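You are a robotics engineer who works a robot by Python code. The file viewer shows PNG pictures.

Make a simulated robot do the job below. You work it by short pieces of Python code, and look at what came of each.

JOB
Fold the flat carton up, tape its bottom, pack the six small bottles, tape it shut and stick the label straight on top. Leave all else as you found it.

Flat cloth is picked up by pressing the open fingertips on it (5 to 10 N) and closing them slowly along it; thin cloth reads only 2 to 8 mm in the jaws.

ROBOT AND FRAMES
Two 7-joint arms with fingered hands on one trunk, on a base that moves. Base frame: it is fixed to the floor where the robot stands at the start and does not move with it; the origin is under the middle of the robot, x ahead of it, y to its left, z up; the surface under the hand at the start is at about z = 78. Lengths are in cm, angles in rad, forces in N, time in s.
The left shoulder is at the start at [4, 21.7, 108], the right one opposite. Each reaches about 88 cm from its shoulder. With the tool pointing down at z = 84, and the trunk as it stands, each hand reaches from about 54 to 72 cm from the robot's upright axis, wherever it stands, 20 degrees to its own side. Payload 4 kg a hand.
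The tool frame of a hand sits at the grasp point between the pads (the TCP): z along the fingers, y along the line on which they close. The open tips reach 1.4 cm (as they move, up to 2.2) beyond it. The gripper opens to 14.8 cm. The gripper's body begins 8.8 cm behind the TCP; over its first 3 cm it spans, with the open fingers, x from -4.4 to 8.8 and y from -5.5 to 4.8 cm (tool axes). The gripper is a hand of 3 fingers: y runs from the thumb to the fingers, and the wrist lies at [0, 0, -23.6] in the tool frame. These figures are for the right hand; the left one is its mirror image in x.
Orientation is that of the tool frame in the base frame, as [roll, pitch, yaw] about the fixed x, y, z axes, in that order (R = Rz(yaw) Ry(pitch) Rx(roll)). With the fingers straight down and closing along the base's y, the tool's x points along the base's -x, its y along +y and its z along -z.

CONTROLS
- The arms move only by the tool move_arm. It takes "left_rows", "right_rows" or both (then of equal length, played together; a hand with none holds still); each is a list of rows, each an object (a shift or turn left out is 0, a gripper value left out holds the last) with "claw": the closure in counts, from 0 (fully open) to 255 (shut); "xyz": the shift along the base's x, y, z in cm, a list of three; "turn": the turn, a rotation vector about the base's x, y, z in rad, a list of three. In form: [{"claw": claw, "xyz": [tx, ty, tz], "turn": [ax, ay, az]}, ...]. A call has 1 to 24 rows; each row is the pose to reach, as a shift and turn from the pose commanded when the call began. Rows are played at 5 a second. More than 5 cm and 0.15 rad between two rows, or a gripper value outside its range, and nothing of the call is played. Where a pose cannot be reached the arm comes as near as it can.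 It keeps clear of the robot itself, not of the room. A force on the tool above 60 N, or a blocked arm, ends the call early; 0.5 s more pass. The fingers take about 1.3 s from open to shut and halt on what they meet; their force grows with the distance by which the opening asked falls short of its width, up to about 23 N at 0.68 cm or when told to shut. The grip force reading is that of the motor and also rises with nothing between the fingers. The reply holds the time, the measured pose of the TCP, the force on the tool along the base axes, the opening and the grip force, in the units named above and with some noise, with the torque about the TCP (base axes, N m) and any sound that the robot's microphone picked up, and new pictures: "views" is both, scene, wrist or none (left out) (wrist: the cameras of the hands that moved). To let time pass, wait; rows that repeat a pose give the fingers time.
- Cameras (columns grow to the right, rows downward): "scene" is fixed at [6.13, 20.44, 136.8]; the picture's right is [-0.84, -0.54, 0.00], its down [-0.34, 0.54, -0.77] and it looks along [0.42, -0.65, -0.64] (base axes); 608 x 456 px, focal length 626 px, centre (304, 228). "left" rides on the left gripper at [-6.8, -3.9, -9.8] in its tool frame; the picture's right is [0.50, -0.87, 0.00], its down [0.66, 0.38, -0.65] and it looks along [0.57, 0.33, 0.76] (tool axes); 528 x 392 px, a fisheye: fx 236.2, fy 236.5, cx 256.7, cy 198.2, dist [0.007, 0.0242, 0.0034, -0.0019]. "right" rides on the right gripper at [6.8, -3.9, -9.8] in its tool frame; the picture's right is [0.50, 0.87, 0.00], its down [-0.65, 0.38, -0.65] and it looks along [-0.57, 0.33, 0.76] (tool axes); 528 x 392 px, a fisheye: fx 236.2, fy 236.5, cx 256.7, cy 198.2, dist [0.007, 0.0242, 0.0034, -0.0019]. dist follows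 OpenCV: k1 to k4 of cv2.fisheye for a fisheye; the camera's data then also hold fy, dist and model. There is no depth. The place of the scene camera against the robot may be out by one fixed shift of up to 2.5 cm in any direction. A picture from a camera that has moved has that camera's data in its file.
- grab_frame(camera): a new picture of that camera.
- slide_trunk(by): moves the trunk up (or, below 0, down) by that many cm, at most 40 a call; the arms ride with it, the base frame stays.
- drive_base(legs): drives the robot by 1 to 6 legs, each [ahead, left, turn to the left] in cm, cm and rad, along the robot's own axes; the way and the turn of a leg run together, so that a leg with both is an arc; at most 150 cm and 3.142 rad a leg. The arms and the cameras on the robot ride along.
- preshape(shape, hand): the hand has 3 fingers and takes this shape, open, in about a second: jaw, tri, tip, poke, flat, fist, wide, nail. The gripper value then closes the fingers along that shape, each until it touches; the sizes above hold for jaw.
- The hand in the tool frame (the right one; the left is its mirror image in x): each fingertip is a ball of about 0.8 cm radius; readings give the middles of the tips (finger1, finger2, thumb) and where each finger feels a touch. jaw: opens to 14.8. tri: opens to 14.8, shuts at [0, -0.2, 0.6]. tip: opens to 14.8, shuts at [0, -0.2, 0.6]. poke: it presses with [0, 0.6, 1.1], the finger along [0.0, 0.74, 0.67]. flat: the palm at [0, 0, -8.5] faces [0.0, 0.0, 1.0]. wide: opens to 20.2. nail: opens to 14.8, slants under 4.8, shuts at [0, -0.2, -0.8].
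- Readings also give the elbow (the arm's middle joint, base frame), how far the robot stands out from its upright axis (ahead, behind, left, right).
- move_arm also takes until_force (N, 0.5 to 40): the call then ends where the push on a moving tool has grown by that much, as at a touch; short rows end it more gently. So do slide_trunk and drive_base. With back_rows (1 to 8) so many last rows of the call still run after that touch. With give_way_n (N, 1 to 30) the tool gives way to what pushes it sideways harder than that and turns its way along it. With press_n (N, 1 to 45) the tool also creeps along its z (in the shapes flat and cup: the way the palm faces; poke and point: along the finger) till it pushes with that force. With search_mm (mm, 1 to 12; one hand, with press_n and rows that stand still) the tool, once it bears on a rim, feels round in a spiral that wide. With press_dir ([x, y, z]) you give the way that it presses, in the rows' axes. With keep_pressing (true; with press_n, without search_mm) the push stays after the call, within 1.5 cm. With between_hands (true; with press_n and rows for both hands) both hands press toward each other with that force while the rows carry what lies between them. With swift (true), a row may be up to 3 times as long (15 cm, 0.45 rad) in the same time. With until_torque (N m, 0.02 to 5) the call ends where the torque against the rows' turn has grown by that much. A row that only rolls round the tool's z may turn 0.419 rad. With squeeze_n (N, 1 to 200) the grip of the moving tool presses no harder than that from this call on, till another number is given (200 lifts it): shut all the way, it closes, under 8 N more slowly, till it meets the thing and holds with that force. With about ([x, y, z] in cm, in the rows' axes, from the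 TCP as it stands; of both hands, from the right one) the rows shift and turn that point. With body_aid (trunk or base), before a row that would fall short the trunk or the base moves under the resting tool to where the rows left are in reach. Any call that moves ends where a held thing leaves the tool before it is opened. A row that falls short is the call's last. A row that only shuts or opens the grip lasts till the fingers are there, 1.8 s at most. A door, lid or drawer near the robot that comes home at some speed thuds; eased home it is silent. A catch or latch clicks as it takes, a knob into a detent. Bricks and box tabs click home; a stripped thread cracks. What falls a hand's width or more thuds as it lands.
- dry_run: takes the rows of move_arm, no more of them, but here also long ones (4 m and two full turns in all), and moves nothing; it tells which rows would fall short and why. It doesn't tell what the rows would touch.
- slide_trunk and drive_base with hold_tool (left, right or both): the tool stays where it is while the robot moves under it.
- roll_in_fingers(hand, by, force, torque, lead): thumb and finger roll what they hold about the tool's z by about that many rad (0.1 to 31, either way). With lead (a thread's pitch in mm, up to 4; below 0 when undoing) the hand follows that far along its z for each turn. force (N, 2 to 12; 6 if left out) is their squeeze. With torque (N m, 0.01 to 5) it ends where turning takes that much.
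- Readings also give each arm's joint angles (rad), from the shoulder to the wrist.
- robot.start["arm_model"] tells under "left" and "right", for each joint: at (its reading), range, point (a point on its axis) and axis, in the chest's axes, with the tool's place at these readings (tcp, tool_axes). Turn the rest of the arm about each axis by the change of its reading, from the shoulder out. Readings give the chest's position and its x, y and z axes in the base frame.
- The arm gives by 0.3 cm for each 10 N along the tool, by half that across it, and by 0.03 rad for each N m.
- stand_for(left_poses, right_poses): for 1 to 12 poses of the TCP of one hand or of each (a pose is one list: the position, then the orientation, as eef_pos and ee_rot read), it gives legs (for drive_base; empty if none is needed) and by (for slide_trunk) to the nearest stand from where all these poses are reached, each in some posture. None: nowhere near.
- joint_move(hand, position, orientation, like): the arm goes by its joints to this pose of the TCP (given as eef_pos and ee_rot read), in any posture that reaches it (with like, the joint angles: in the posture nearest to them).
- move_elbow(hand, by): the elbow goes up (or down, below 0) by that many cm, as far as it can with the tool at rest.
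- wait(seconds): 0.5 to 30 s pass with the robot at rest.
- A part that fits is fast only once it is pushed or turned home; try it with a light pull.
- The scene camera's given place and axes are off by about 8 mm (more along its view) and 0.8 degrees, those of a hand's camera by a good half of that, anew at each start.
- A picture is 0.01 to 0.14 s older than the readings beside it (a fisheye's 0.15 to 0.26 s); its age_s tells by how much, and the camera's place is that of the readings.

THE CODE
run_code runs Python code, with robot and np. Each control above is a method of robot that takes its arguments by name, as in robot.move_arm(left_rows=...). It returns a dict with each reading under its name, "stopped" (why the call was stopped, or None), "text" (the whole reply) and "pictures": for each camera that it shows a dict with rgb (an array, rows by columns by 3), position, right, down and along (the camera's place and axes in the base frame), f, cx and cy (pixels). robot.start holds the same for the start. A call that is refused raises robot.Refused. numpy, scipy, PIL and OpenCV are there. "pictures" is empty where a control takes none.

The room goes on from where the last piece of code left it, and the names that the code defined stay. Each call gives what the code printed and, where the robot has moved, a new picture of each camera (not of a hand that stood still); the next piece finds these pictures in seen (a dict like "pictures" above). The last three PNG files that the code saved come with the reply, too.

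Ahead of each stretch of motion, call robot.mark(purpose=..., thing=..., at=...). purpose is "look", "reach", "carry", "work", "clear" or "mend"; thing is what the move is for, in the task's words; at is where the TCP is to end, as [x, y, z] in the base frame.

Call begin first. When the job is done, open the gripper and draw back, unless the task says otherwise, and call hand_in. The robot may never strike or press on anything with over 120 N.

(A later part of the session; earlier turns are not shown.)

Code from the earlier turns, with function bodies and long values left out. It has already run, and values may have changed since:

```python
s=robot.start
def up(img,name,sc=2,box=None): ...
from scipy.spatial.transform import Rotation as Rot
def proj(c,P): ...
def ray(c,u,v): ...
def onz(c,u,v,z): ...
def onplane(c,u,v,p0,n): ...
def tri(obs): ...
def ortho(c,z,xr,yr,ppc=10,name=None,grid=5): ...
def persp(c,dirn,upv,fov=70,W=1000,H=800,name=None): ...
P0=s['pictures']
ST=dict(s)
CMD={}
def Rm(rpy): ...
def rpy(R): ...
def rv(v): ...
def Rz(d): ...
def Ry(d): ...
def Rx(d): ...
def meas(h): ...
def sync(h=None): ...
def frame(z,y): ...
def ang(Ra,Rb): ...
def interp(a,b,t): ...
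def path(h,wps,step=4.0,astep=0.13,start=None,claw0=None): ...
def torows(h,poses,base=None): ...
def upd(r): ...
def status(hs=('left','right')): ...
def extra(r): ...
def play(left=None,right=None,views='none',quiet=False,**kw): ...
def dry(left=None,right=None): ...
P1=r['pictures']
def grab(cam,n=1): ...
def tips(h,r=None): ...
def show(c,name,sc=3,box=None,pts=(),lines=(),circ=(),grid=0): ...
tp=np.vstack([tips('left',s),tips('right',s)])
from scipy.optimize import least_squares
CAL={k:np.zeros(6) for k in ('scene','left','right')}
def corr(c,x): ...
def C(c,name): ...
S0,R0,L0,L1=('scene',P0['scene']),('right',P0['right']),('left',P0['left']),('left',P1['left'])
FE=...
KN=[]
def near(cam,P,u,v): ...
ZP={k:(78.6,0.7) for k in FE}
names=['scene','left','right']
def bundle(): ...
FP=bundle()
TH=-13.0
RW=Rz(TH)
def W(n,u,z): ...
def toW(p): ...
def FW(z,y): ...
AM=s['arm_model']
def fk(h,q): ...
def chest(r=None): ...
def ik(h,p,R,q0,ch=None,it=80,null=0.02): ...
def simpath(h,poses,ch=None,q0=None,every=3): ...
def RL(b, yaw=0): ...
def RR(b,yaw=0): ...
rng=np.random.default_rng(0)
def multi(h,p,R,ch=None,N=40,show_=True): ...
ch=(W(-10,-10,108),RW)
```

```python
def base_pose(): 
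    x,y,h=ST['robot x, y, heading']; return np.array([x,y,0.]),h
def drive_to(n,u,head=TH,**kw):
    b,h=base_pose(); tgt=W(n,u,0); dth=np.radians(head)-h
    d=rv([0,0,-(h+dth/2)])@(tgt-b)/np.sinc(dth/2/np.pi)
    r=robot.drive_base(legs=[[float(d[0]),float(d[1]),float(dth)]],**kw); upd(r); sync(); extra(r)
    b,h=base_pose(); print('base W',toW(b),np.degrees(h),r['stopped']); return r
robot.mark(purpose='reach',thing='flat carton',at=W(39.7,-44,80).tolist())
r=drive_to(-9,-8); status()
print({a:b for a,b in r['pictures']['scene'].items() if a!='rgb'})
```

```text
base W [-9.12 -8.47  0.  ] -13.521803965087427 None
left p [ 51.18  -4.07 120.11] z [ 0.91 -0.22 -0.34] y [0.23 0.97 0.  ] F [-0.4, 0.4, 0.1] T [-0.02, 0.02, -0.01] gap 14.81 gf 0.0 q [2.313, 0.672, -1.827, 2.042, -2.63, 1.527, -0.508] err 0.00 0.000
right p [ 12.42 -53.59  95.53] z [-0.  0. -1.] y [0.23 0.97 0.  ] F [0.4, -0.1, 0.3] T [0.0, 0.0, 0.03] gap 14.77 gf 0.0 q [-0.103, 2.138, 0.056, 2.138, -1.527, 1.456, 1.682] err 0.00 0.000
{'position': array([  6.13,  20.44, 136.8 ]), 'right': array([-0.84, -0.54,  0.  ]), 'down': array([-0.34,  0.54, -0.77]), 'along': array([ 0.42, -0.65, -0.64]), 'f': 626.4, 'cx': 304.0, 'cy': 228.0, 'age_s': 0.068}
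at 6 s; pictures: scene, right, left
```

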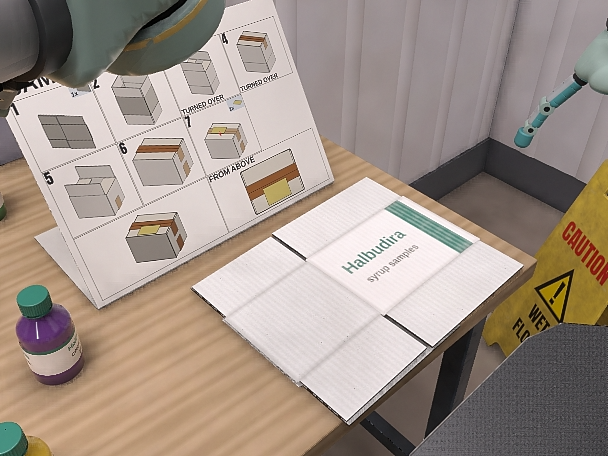

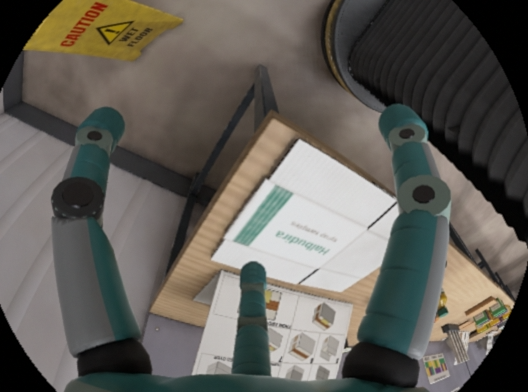

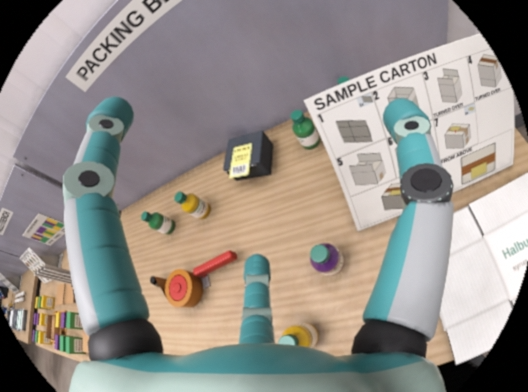

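```python
P2={k:grab(k,4) for k in ('scene','left','right')}
show(P2['scene'],'a.png',5.5,(285,235,545,435),grid=20)
c=C(P2['left'],'left')
persp(c,ray(c,192,280),[1,0,0],35,1200,800,'b.png')
c=C(P2['right'],'right')
persp(c,ray(c,290,205),[0,0,1],60,1300,900,'c.png')
cs=C(P2['scene'],'scene')
print('sign',toW(onz(cs,487,340,0)),toW(onz(cs,505,355,0)),toW(onz(c,150,62,0)),toW(onz(c,185,20,0)))
print('table corner',toW(onz(cs,536,262,78.1)),toW(onz(cs,305,455,78.1)),toW(onz(cs,345,148,78.1)))
```

```text
sign [ 48.89 -95.86   0.  ] [ 42.44 -94.87   0.  ] [ 48.87 -88.82   0.  ] [ 25.9  -81.21   0.  ]
table corner [ 25.2  -45.16  78.1 ] [26.42 -1.73 78.1 ] [ 63.52 -47.38  78.1 ]
at 6 s; pictures: a.png, b.png, c.png
```

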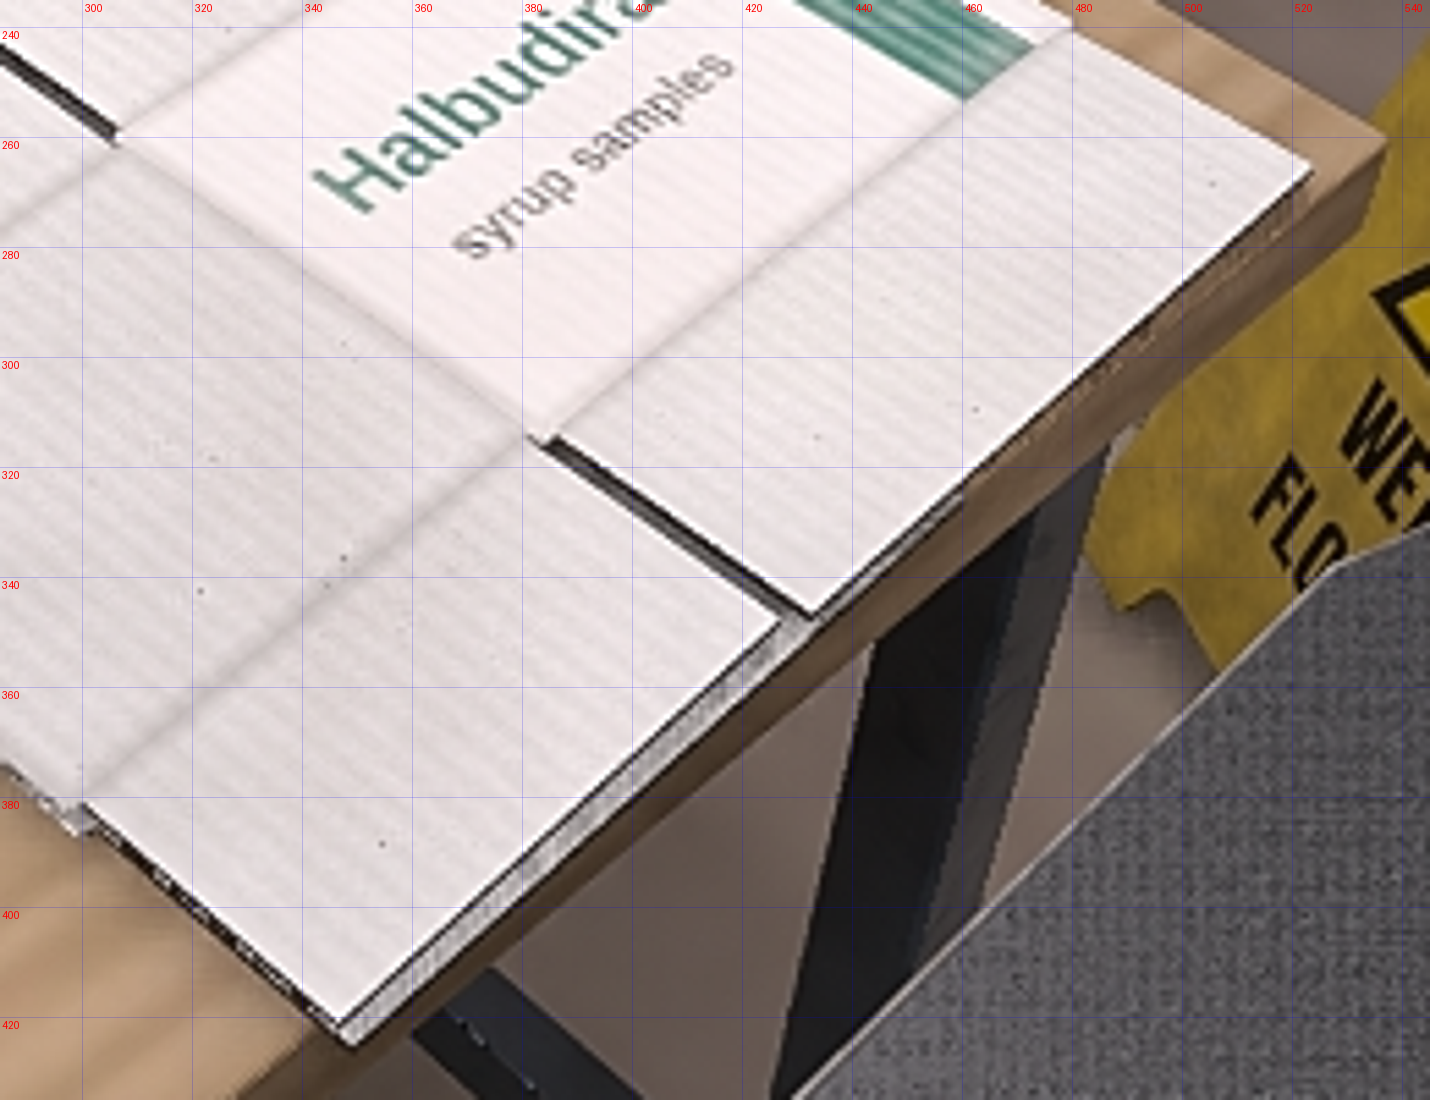

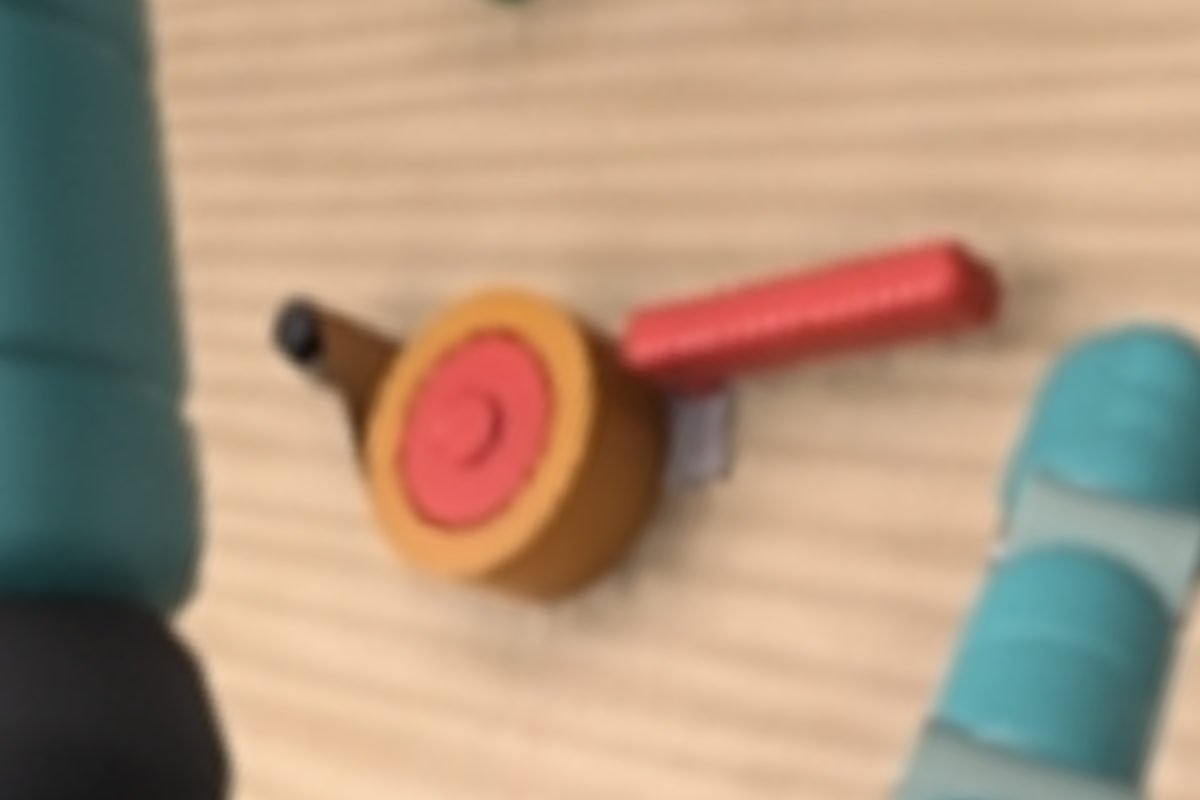

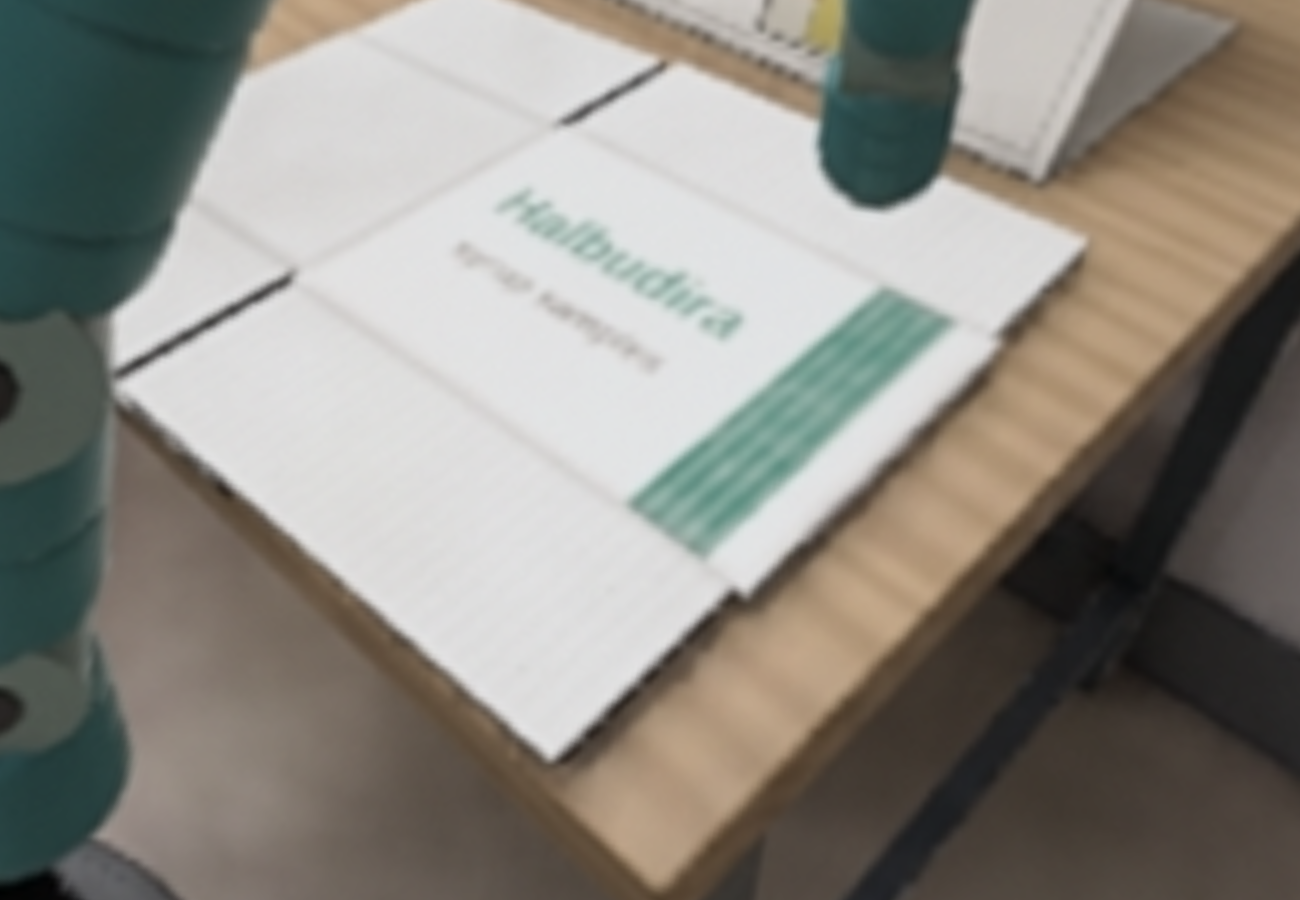

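```python
pR=W(39.7,-52,92); RRp=RR(40)
qR,ep,er,pts=ik('right',pR,RRp,[1.2,1.0,-1.3,1.2,-1.4,1.7,-2.0],None,200); print(qR,ep,er,toW(pts[3]))
def jsim(h,q1,n=8):
    q0=np.array(ST[h+'_joint angles']); cp,cR=chest()
    for t in np.linspace(0,1,n):
        p,R,pts,_=fk(h,q0+(np.array(q1)-q0)*t); print('%.2f'%t,'tcp',toW(cR@p+cp).round(0),'z',toW(cR@R[:,2]),'elbow',toW(cR@pts[3]+cp).round(0),'wrist',toW(cR@pts[5]+cp).round(0))
jsim('right',qR)
pl=path('left',[(W(41,2,98),RL(50),200),(W(39.7,-4.5,84),RL(45),255)])
print(len(pl)); simpath('left',pl); dry(left=pl);
```

```text
[ 1.47  1.11 -1.41  0.9  -1.56  2.19 -2.46] 0.0026338878650551383 9.564342223245666e-05 [ 13.26 -61.03 106.63]
0.00 tcp [ 24. -49.  96.] z [ 0. -0. -1.] elbow [ -1. -60. 127.] wrist [ 24. -49. 119.]
0.14 tcp [ 24. -55.  96.] z [ 0.05  0.13 -0.99] elbow [ -5. -63. 123.] wrist [ 23. -58. 119.]
0.29 tcp [ 24. -58.  94.] z [ 0.09  0.29 -0.95] elbow [ -6. -65. 117.] wrist [ 22. -65. 117.]
0.43 tcp [ 25. -60.  91.] z [ 0.12  0.45 -0.89] elbow [ -5. -66. 112.] wrist [ 22. -70. 112.]
0.57 tcp [ 28. -59.  89.] z [ 0.11  0.59 -0.8 ] elbow [ -2. -66. 108.] wrist [ 25. -73. 108.]
0.71 tcp [ 31. -57.  88.] z [ 0.08  0.69 -0.72] elbow [  2. -65. 105.] wrist [ 29. -73. 105.]
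0.86 tcp [ 35. -54.  89.] z [ 0.04  0.75 -0.66] elbow [  8. -63. 105.] wrist [ 35. -72. 104.]
1.00 tcp [ 40. -52.  92.] z [ 0.    0.77 -0.64] elbow [ 13. -61. 107.] wrist [ 40. -70. 107.]
15
0 q [ 2.29  0.68 -1.8   2.02 -2.5   1.47 -0.52] err 0.0 0.00 elbowW [ 18.  34. 127.] wristW [ 29.   8. 128.]
3 q [ 2.17  0.75 -1.7   1.97 -2.12  1.36 -0.62] err 0.0 0.00 elbowW [ 19.  36. 124.] wristW [ 31.  11. 128.]
6 q [ 2.    0.8  -1.61  1.89 -1.79  1.31 -0.78] err 0.0 0.00 elbowW [ 20.  38. 119.] wristW [ 35.  14. 125.]
9 q [ 1.79  0.8  -1.54  1.77 -1.49  1.33 -1.  ] err 0.0 0.00 elbowW [ 22.  38. 114.] wristW [ 39.  17. 119.]
12 q [ 1.55  0.77 -1.53  1.79 -1.46  1.15 -0.99] err 0.0 0.00 elbowW [ 23.  37. 108.] wristW [ 40.  15. 108.]
14 q [ 1.39  0.72 -1.55  1.79 -1.52  0.98 -0.94] err 0.0 0.00 elbowW [ 24.  35. 103.] wristW [ 40.  12. 101.]
every row is in reach
left fingertips at the last pose, as now bent (base frame): [[45.0, -12.5, 80.8], [31.2, -9.3, 80.8], [36.1, -19.3, 89.5]]
at 6 s; pictures: scene
```

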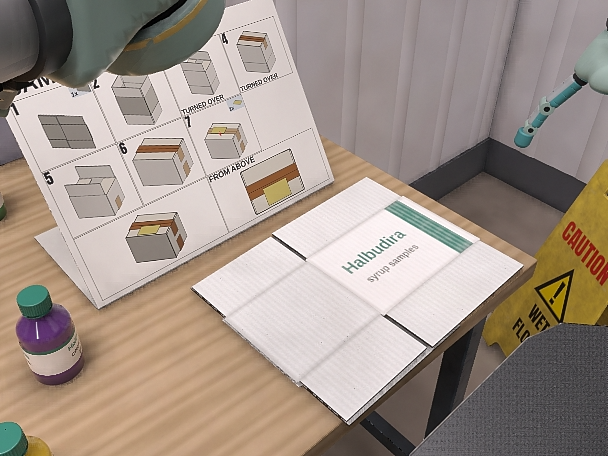

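```python
def jmove(h,p,R,like=None):
    kw=dict(hand=h,position=[float(x) for x in p],orientation=rpy(R))
    if like is not None: kw['like']=[float(x) for x in like]
    r=robot.joint_move(**kw); upd(r); extra(r)
    if r['stopped']: print('STOPPED',r['stopped']); sync(h)
    else: CMD[h]=(np.array(p,float),R)
    status([h]); return r
robot.mark(purpose='reach',thing='folded edges of the flat carton',at=W(39.7,-45,82).tolist())
jmove('right',pR,RRp,qR)
pl=path('left',[(W(41,2,98),RL(50),200),(W(39.7,-4.8,82),RL(45),255)])
pr=path('right',[(W(39.7,-45,82),RR(35),255,len(pl))])
r=play(left=pl,right=pr,views='both')
print(toW(tips('left')),toW(tips('right')),ST['left_fingertips'])
```

```text
right p [ 26.88 -59.59  91.96] z [ 0.18  0.75 -0.64] y [-0.15 -0.62 -0.77] F [-0.6, -0.4, -0.1] T [0.01, -0.02, 0.0] gap 14.77 gf 0.0 q [1.435, 1.127, -1.339, 0.948, -1.576, 2.182, -2.423] err 0.11 0.006
   > left joints allow a turn about the tool's z of: [1.92, -4.014]
   > right joints allow a turn about the tool's z of: [5.411, -0.698]
left p [ 37.49 -13.59  82.06] z [-0.16 -0.69 -0.71] y [ 0.16  0.69 -0.71] F [0.1, -0.8, 0.0] T [-0.01, 0.04, 0.03] gap 0.01 gf 1.4 q [1.354, 0.719, -1.564, 1.799, -1.546, 0.934, -0.927] err 0.13 0.003
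right p [ 28.59 -52.68  82.02] z [ 0.18  0.8  -0.57] y [-0.13 -0.56 -0.82] F [0.0, -0.2, 0.7] T [0.03, -0.04, 0.02] gap 0.01 gf 4.3 q [1.101, 1.094, -1.22, 1.122, -1.325, 1.792, -2.262] err 0.10 0.004
[[40.41 -4.86 81.34]
 [38.83 -4.93 81.22]
 [39.61 -5.83 82.16]] [[ 40.5  -44.61  81.18]
 [ 38.92 -44.53  81.13]
 [ 39.82 -44.04  82.31]] [[-0.82, 0.47, 0.55], [0.76, 0.51, 0.68], [-0.02, -0.79, 0.65]]
at 16 s; pictures: scene, right, left
```

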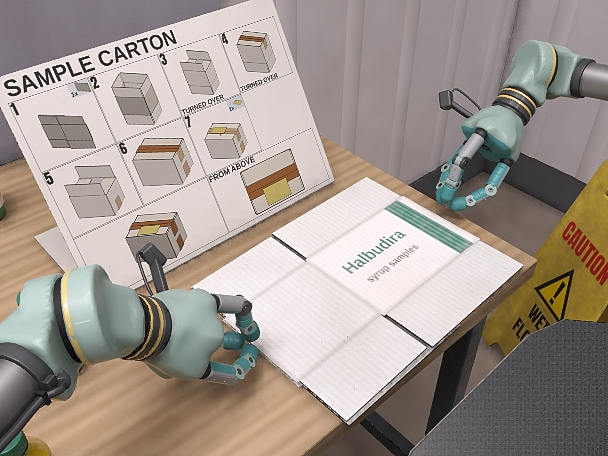

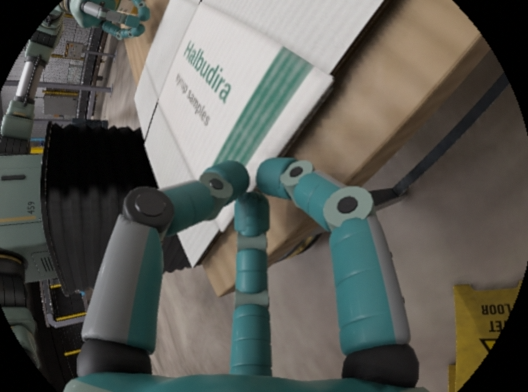

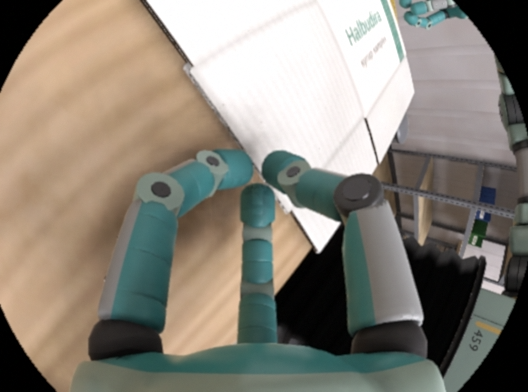

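```python
def totool(c,p,R):
    d=dict(c); d['position']=R.T@(np.asarray(c['position'])-p)
    for k in ('right','down','along'): d[k]=R.T@np.asarray(c[k])
    return d
P3={k:grab(k,2) for k in ('scene','left','right')}
ct=totool(C(P3['left'],'left'),*meas('left'))
# left picture: finger at the picture's left is the one at tool (-x,+y); right one is the thumb
def fplane(ct,uv,az):
    e=np.array([np.cos(az),np.sin(az),0]); nn=np.array([-e[1],e[0],0]); nn*=np.sign(nn@ct['position'])
    P=onplane(ct,uv[0],uv[1],nn*1.0,nn); return np.array([P@e,P[2]])
print('closed finger',fplane(ct,(160,190),np.radians(150)),fplane(ct,(211,160),np.radians(150)),fplane(ct,(125,350),np.radians(150)))
print('closed thumb',fplane(ct,(359,190),np.radians(-90)),fplane(ct,(292,172),np.radians(-90)),fplane(ct,(385,350),np.radians(-90)))
print('open finger',fplane(ct,(89,179),np.radians(150)),fplane(ct,(106,124),np.radians(150)))
print('open thumb',fplane(ct,(427,181),np.radians(-90)),fplane(ct,(411,125),np.radians(-90)))
tp=np.vstack([tips('left'),tips('right')])
show(C(P3['scene'],'scene'),'a.png',6,(130,230,330,410),circ=[(p,0.8) for p in tp])
show(C(P3['scene'],'scene'),'b.png',6,(380,80,580,260),circ=[(p,0.8) for p in tp])
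```

```text
closed finger [ 4.53 -4.3 ] [ 3.21 -1.54] [ 4.05 -8.98]
closed thumb [ 4.04 -3.97] [ 1.86 -1.42] [ 3.28 -8.9 ]
open finger [ 6.64 -5.07] [ 7.66 -2.21]
open thumb [ 6.18 -4.8 ] [ 7.34 -1.74]
at 16 s; pictures: a.png, b.png
```

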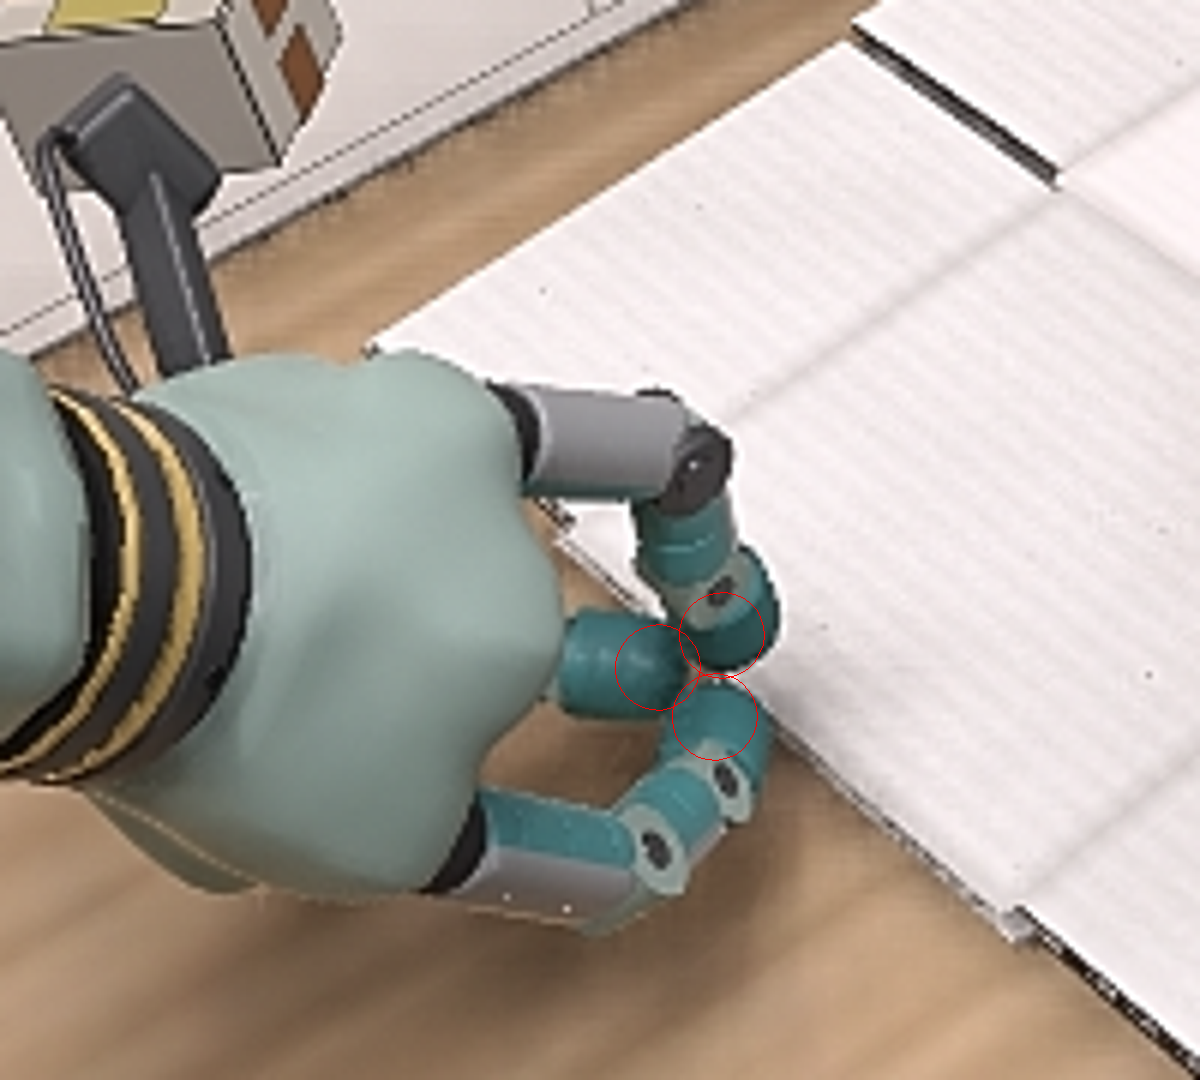

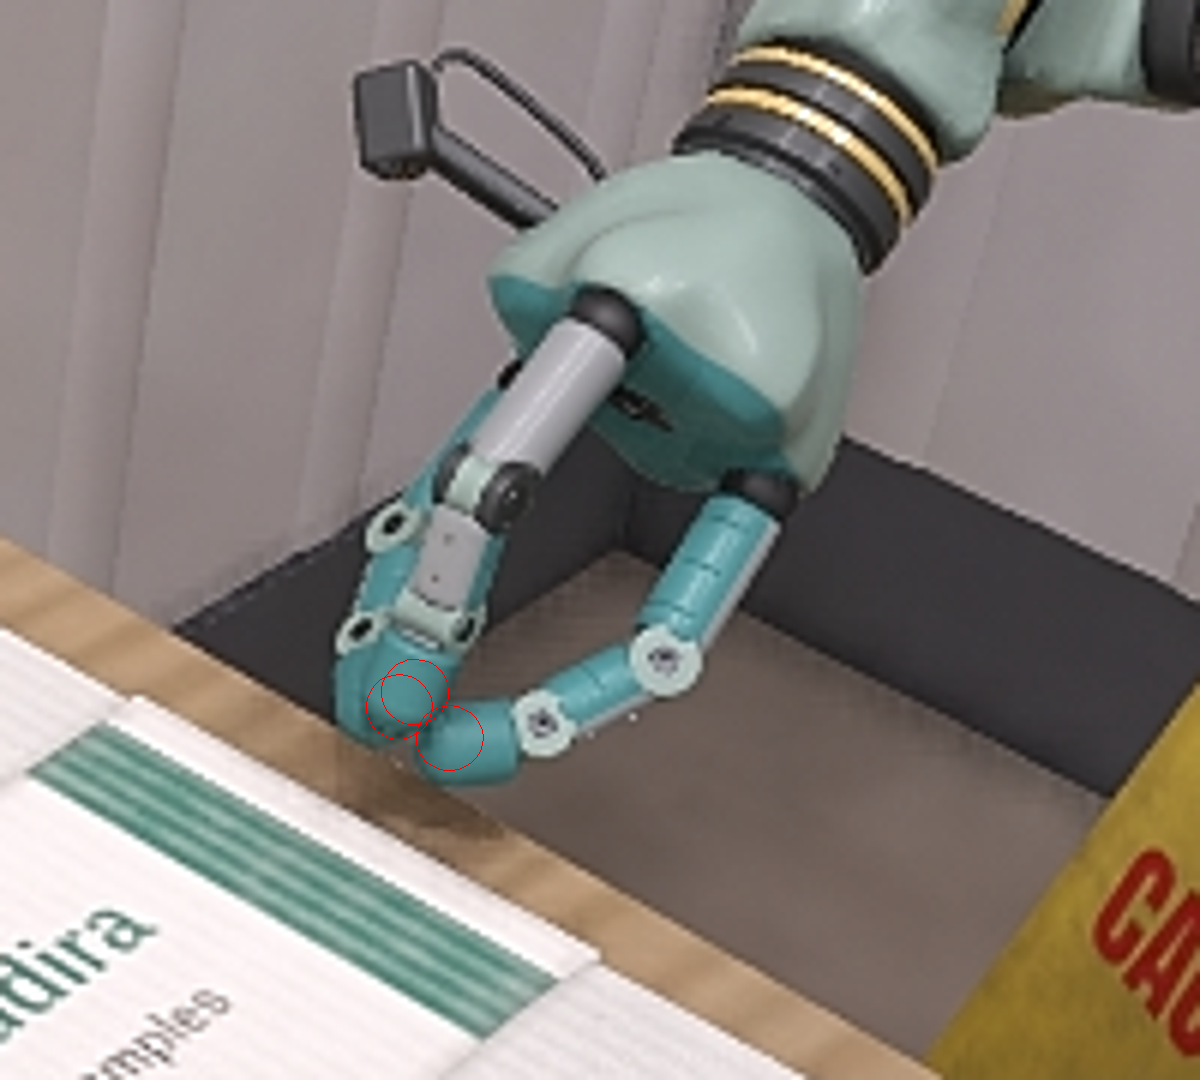

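```python
def rel(h,d): return CMD[h][0]+W(*d)
robot.mark(purpose='reach',thing='folded edges of the flat carton',at=rel('left',(0,-0.5,-2.5)).tolist())
pl=path('left',[(rel('left',(0,-0.5,-1.6)),None,None,2),(rel('left',(0,-0.5,-3.0)),None,None,6)])
pr=path('right',[(rel('right',(0,0.4,-1.6)),None,None,3)])
r=play(left=pl,right=pr,until_force=2,views='scene')
print(toW(tips('left')),toW(tips('right')))
```

```text
> left joints allow a turn about the tool's z of: [1.92, -4.014]
   > right joints allow a turn about the tool's z of: [5.411, -0.698]
   > stopped in row 8 (left hand): the force on the tool changed by as much as was asked; the commanded pose now lies on the row's line, as far along as the tool got
STOPPED stopped in row 8 (left hand): the force on the tool changed by as much as was asked; the commanded pose now lies on the row's line, as far along as the tool got
left p [ 37.36 -14.01  79.44] z [-0.16 -0.69 -0.71] y [ 0.16  0.69 -0.71] F [-0.7, -0.3, 1.7] T [-0.01, -0.01, 0.0] gap 0.0 gf 23.3 q [1.307, 0.7, -1.573, 1.77, -1.562, 0.901, -0.944] err 0.00 0.000
right p [ 28.65 -52.31  80.49] z [ 0.18  0.8  -0.57] y [-0.13 -0.56 -0.82] F [-0.3, 0.6, 0.7] T [-0.01, -0.05, -0.06] gap 0.01 gf 22.9 q [1.07, 1.08, -1.218, 1.115, -1.314, 1.765, -2.271] err 0.00 0.000
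[[40.06 -5.4  78.97]
 [39.1  -5.45 78.78]
 [39.51 -6.05 79.48]] [[ 40.23 -44.24  79.76]
 [ 39.2  -44.24  79.87]
 [ 39.71 -43.73  80.63]]
at 18 s; pictures: scene, right, left
```

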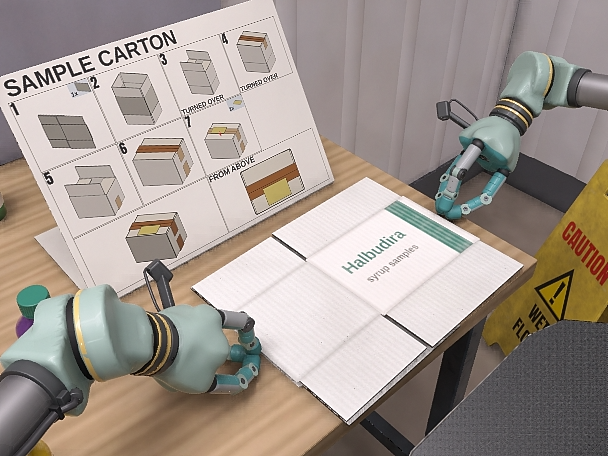

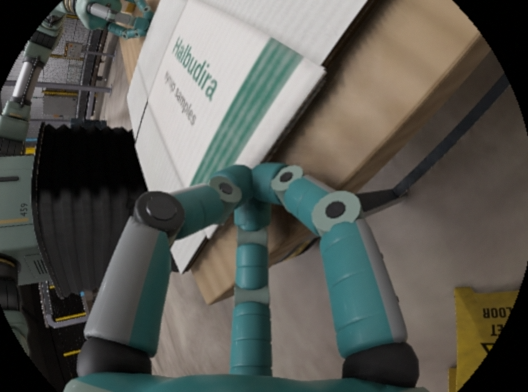

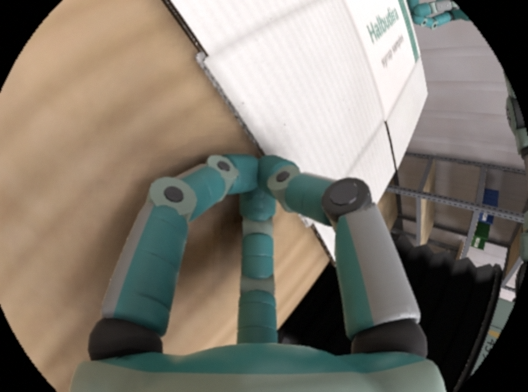

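```python
robot.mark(purpose='work',thing='press the folded edges of the carton together',at=rel('right',(0,1.4,-0.9)).tolist())
pl=path('left',[(rel('left',(0,-0.2,0.04)),None,None,2),(rel('left',(0,-1.8,0.04)),None,None,8)])
pr=path('right',[(rel('right',(0,0.1,-0.9)),None,None,2),(rel('right',(0,1.7,-0.9)),None,None,8)])
r=play(left=pl,right=pr,until_force=7,views='scene')
print(toW(tips('left')),toW(tips('right')))
print(toW(ST['left_ft_force']),toW(ST['right_ft_force']))
```

```text
> left joints allow a turn about the tool's z of: [1.92, -3.84]
   > right joints allow a turn about the tool's z of: [5.411, -0.698]
   > stopped in row 8 (left hand): the force on the tool changed by as much as was asked; the commanded pose now lies on the row's line, as far along as the tool got
STOPPED stopped in row 8 (left hand): the force on the tool changed by as much as was asked; the commanded pose now lies on the row's line, as far along as the tool got
left p [ 37.21 -14.75  79.69] z [-0.16 -0.69 -0.71] y [ 0.16  0.69 -0.71] F [1.0, 0.9, 0.6] T [-0.01, 0.02, -0.01] gap 0.0 gf 22.5 q [1.311, 0.684, -1.574, 1.77, -1.574, 0.897, -0.922] err 0.00 0.000
right p [ 28.77 -51.67  79.56] z [ 0.18  0.8  -0.57] y [-0.13 -0.56 -0.82] F [0.3, -1.8, 0.0] T [0.04, 0.04, 0.01] gap 0.01 gf 22.9 q [1.052, 1.072, -1.213, 1.119, -1.309, 1.74, -2.265] err 0.00 0.000
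[[40.11 -6.12 78.98]
 [39.08 -6.2  79.  ]
 [39.6  -6.75 79.56]] [[ 40.2  -43.59  78.83]
 [ 39.17 -43.59  78.94]
 [ 39.68 -43.2   79.59]]
[0.77 1.1  0.6 ] [ 0.7  -1.69  0.  ]
at 20 s; pictures: scene, right, left
```

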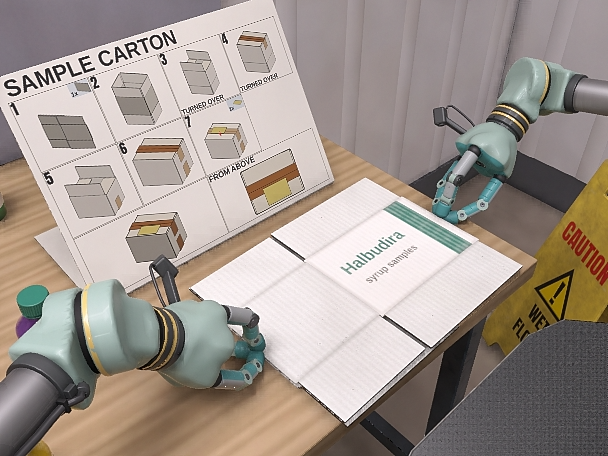

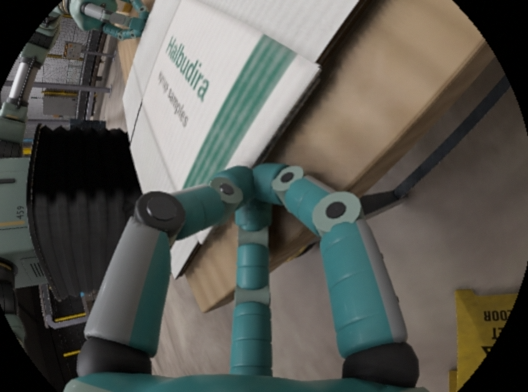

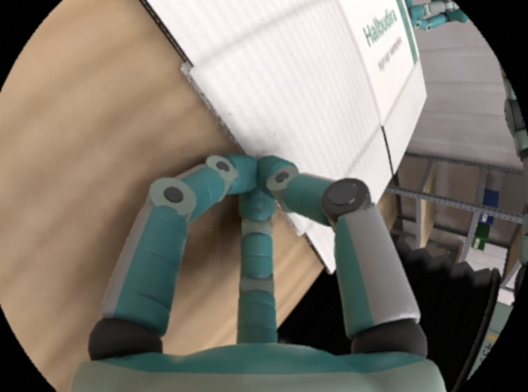

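```python
tp=np.vstack([tips('left'),tips('right')])
c=C(grab('scene',2),'scene')
show(c,'a.png',4,(170,150,540,430),grid=20)
show(C(seen['left'],'left'),'b.png',5,(150,40,400,290))
show(C(seen['right'],'right'),'c.png',5,(130,40,380,290))
```

```text
at 20 s; pictures: a.png, b.png, c.png
```

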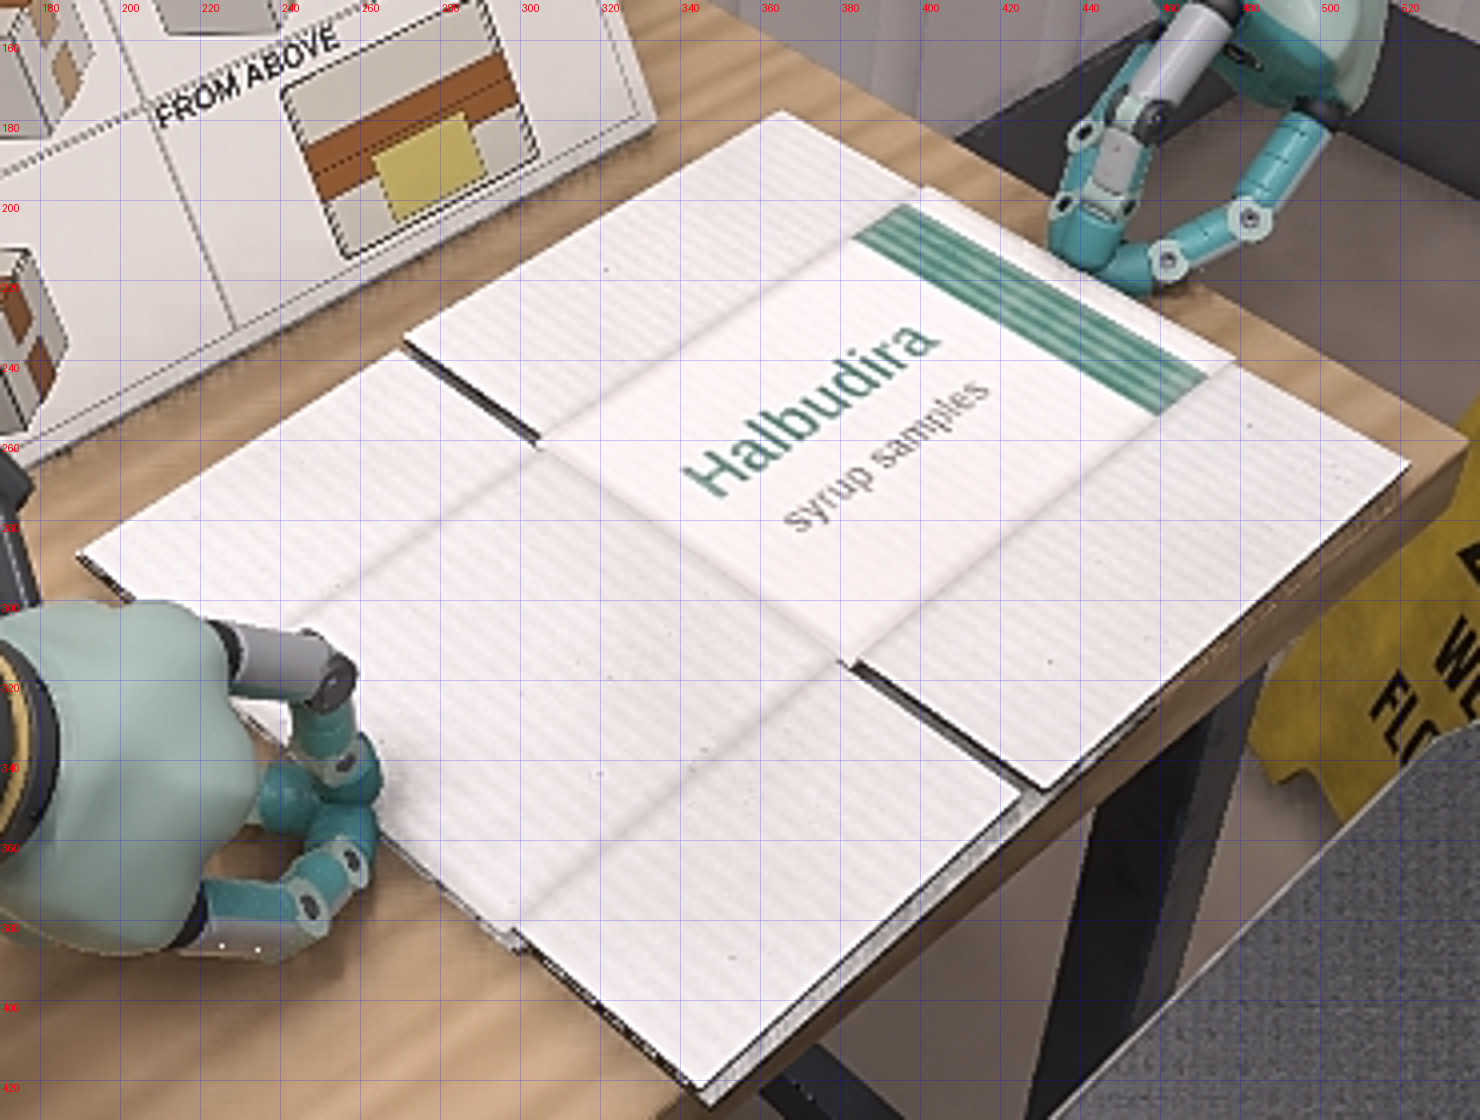

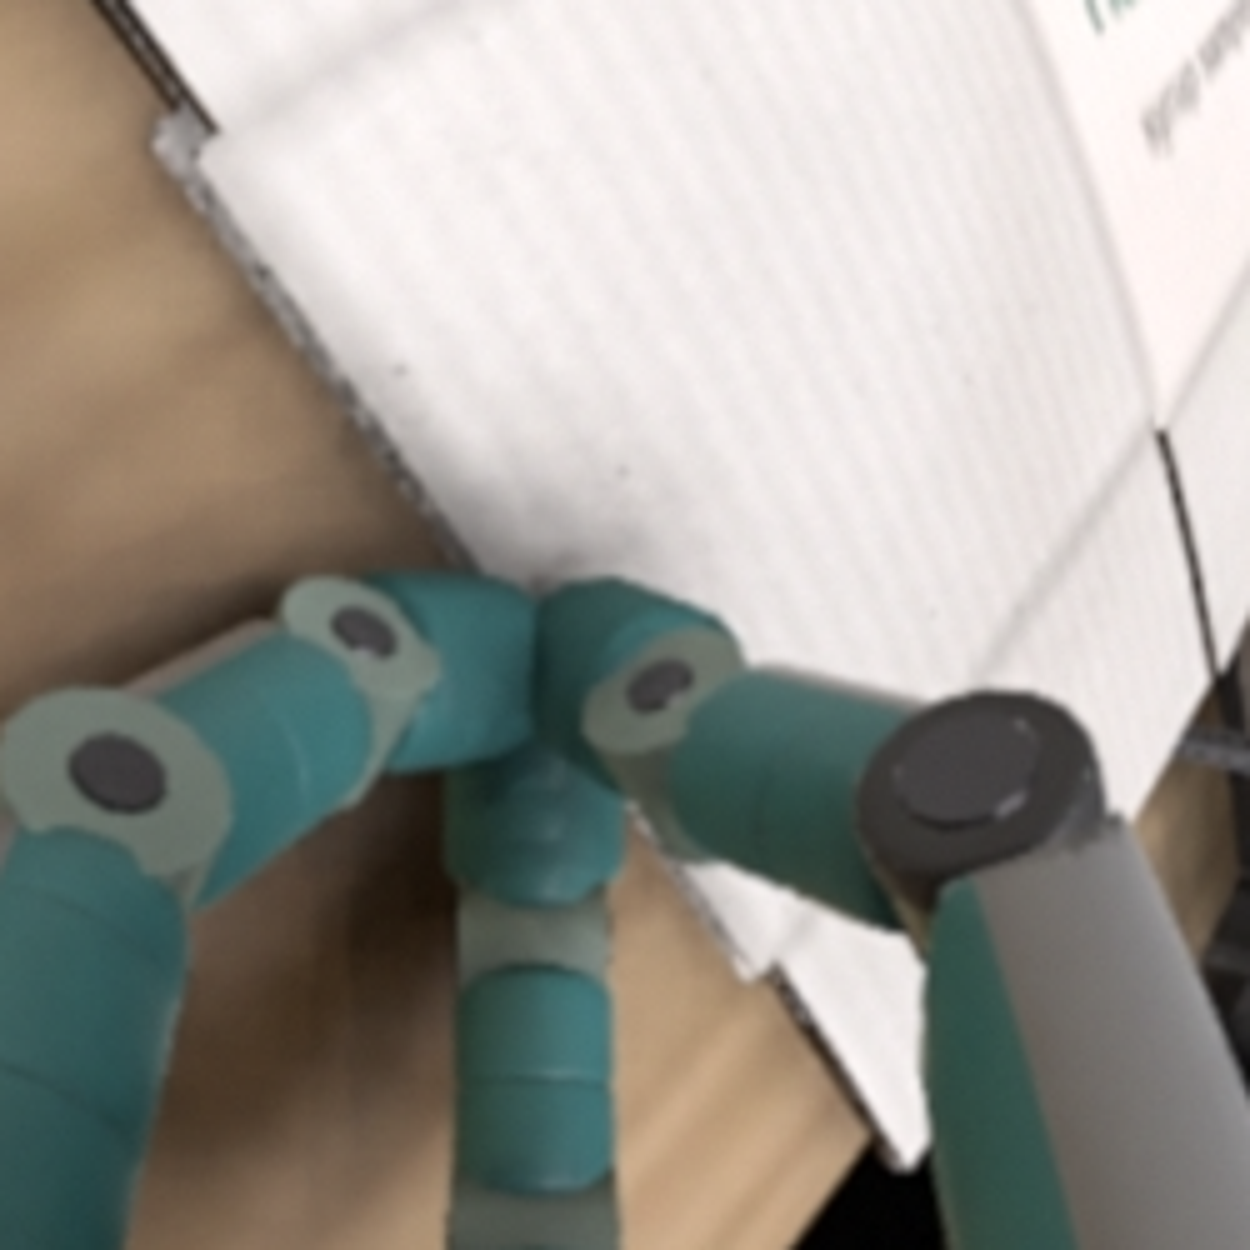

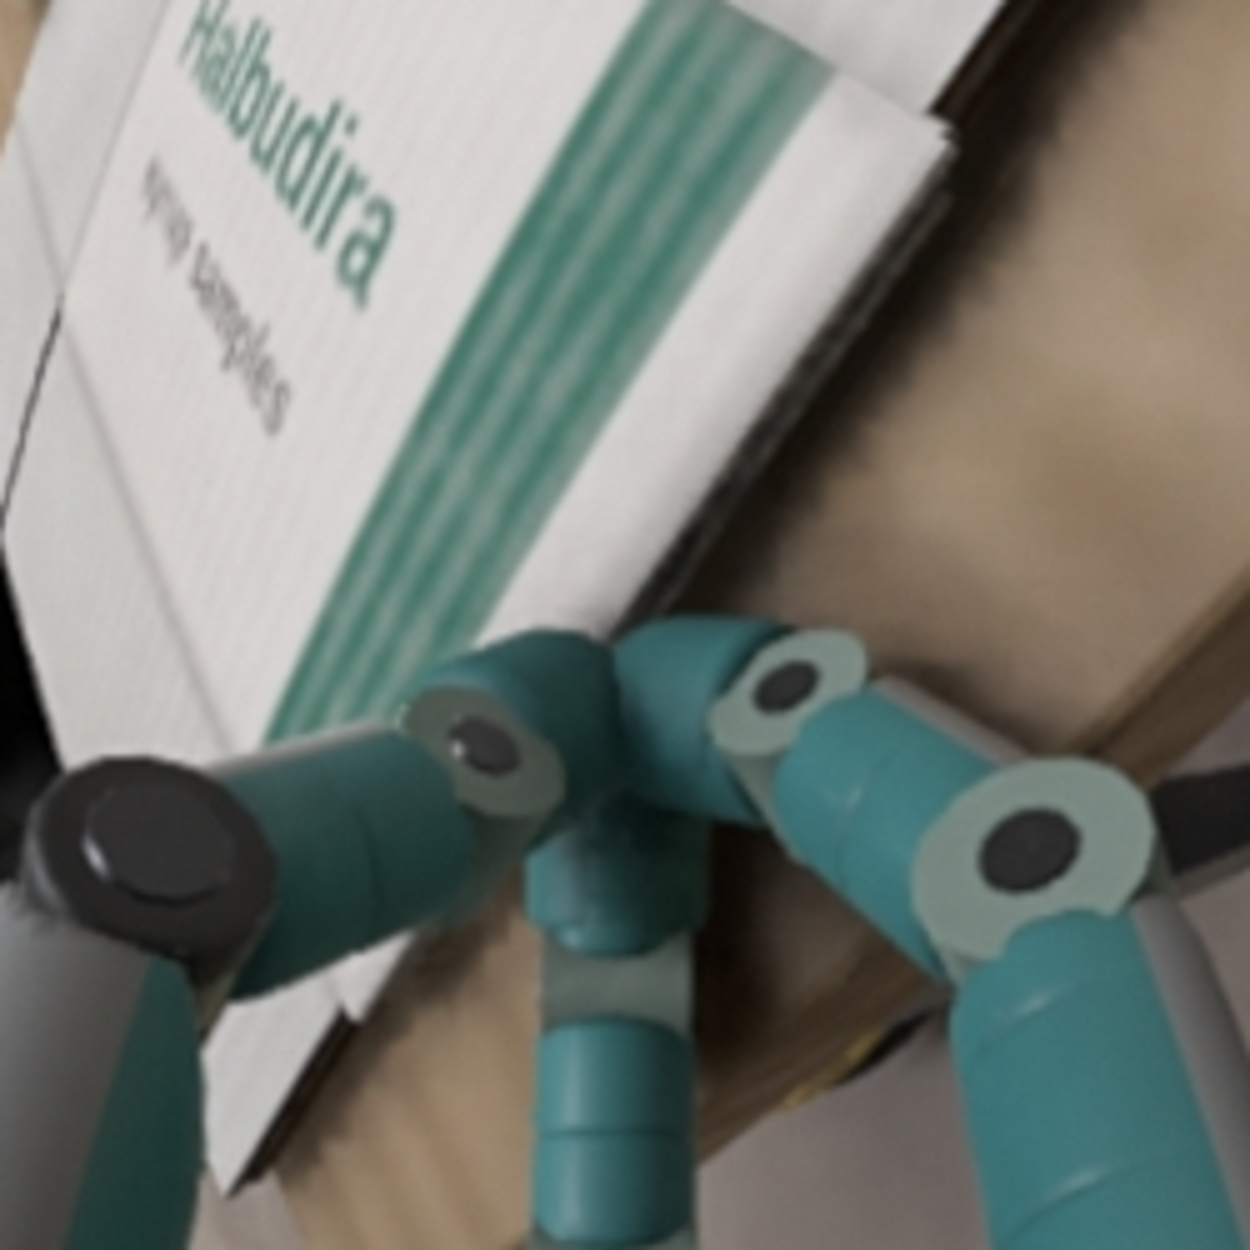

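```python
Wd,Ld=14.6,21.15
pR0=CMD['right'][0].copy(); pL0=CMD['left'][0].copy(); RR0=CMD['right'][1].copy()
def arcR(th,pre):
    t0=np.radians(2.5); t=np.radians(th)
    return pR0+W(0,Wd*(np.cos(t0)-np.cos(t))+pre,Wd*(np.sin(t)-np.sin(t0)))
robot.mark(purpose='work',thing='open the flat carton',at=arcR(18,0.5).tolist())
wp=[(arcR(2.5,0.25),None),(arcR(3,0.5),None)]+[(arcR(t,0.5),None) for t in (4.5,6.5,9,12,15,18)]
pr=path('right',wp); pl=path('left',[(pL0+W(0,0,-0.2),None)])
r=play(left=pl,right=pr,views='scene')
print(toW(tips('left')),toW(tips('right')))
print(toW(ST['left_ft_force']),toW(ST['right_ft_force']))
```

```text
> left joints allow a turn about the tool's z of: [1.92, -3.84]
   > right joints allow a turn about the tool's z of: [5.236, -0.873]
left p [ 37.45 -14.43  79.52] z [-0.15 -0.69 -0.71] y [ 0.15  0.69 -0.71] F [2.0, 7.9, 5.0] T [-0.01, 0.03, 0.0] gap 0.0 gf 23.4 q [1.309, 0.691, -1.573, 1.766, -1.571, 0.901, -0.93] err 0.40 0.005
right p [ 29.   -50.98  83.47] z [ 0.18  0.79 -0.58] y [-0.13 -0.56 -0.81] F [-1.6, -10.6, 0.4] T [-0.03, 0.0, -0.01] gap 0.01 gf 22.4 q [1.105, 1.11, -1.19, 1.218, -1.321, 1.738, -2.155] err 0.48 0.008
[[40.27 -5.75 78.81]
 [39.24 -5.84 78.83]
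 [39.76 -6.38 79.39]] [[ 40.26 -42.92  82.66]
 [ 39.19 -43.01  82.75]
 [ 39.71 -42.55  83.45]]
[0.17 8.15 5.  ] [  0.83 -10.69   0.4 ]
at 22 s; pictures: scene, right
```

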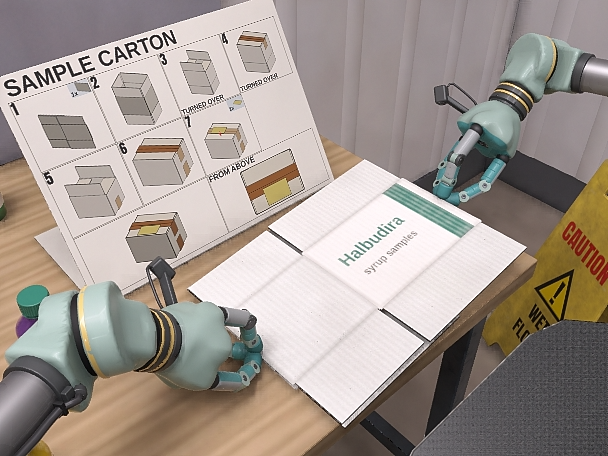

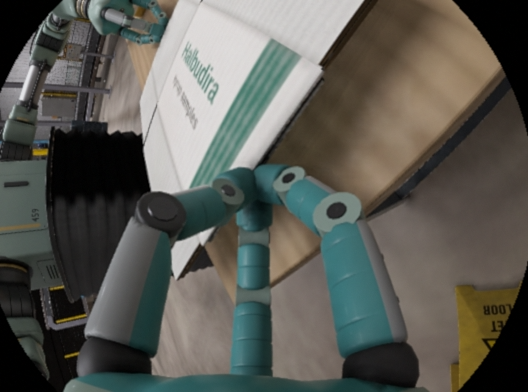

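```python
c=C(grab('scene',3),'scene')
show(c,'a.png',5.5,(285,225,545,435),grid=20)
c2=C(grab('left',2),'left')
show(c2,'b.png',3)
```

```text
at 22 s; pictures: a.png, b.png
```

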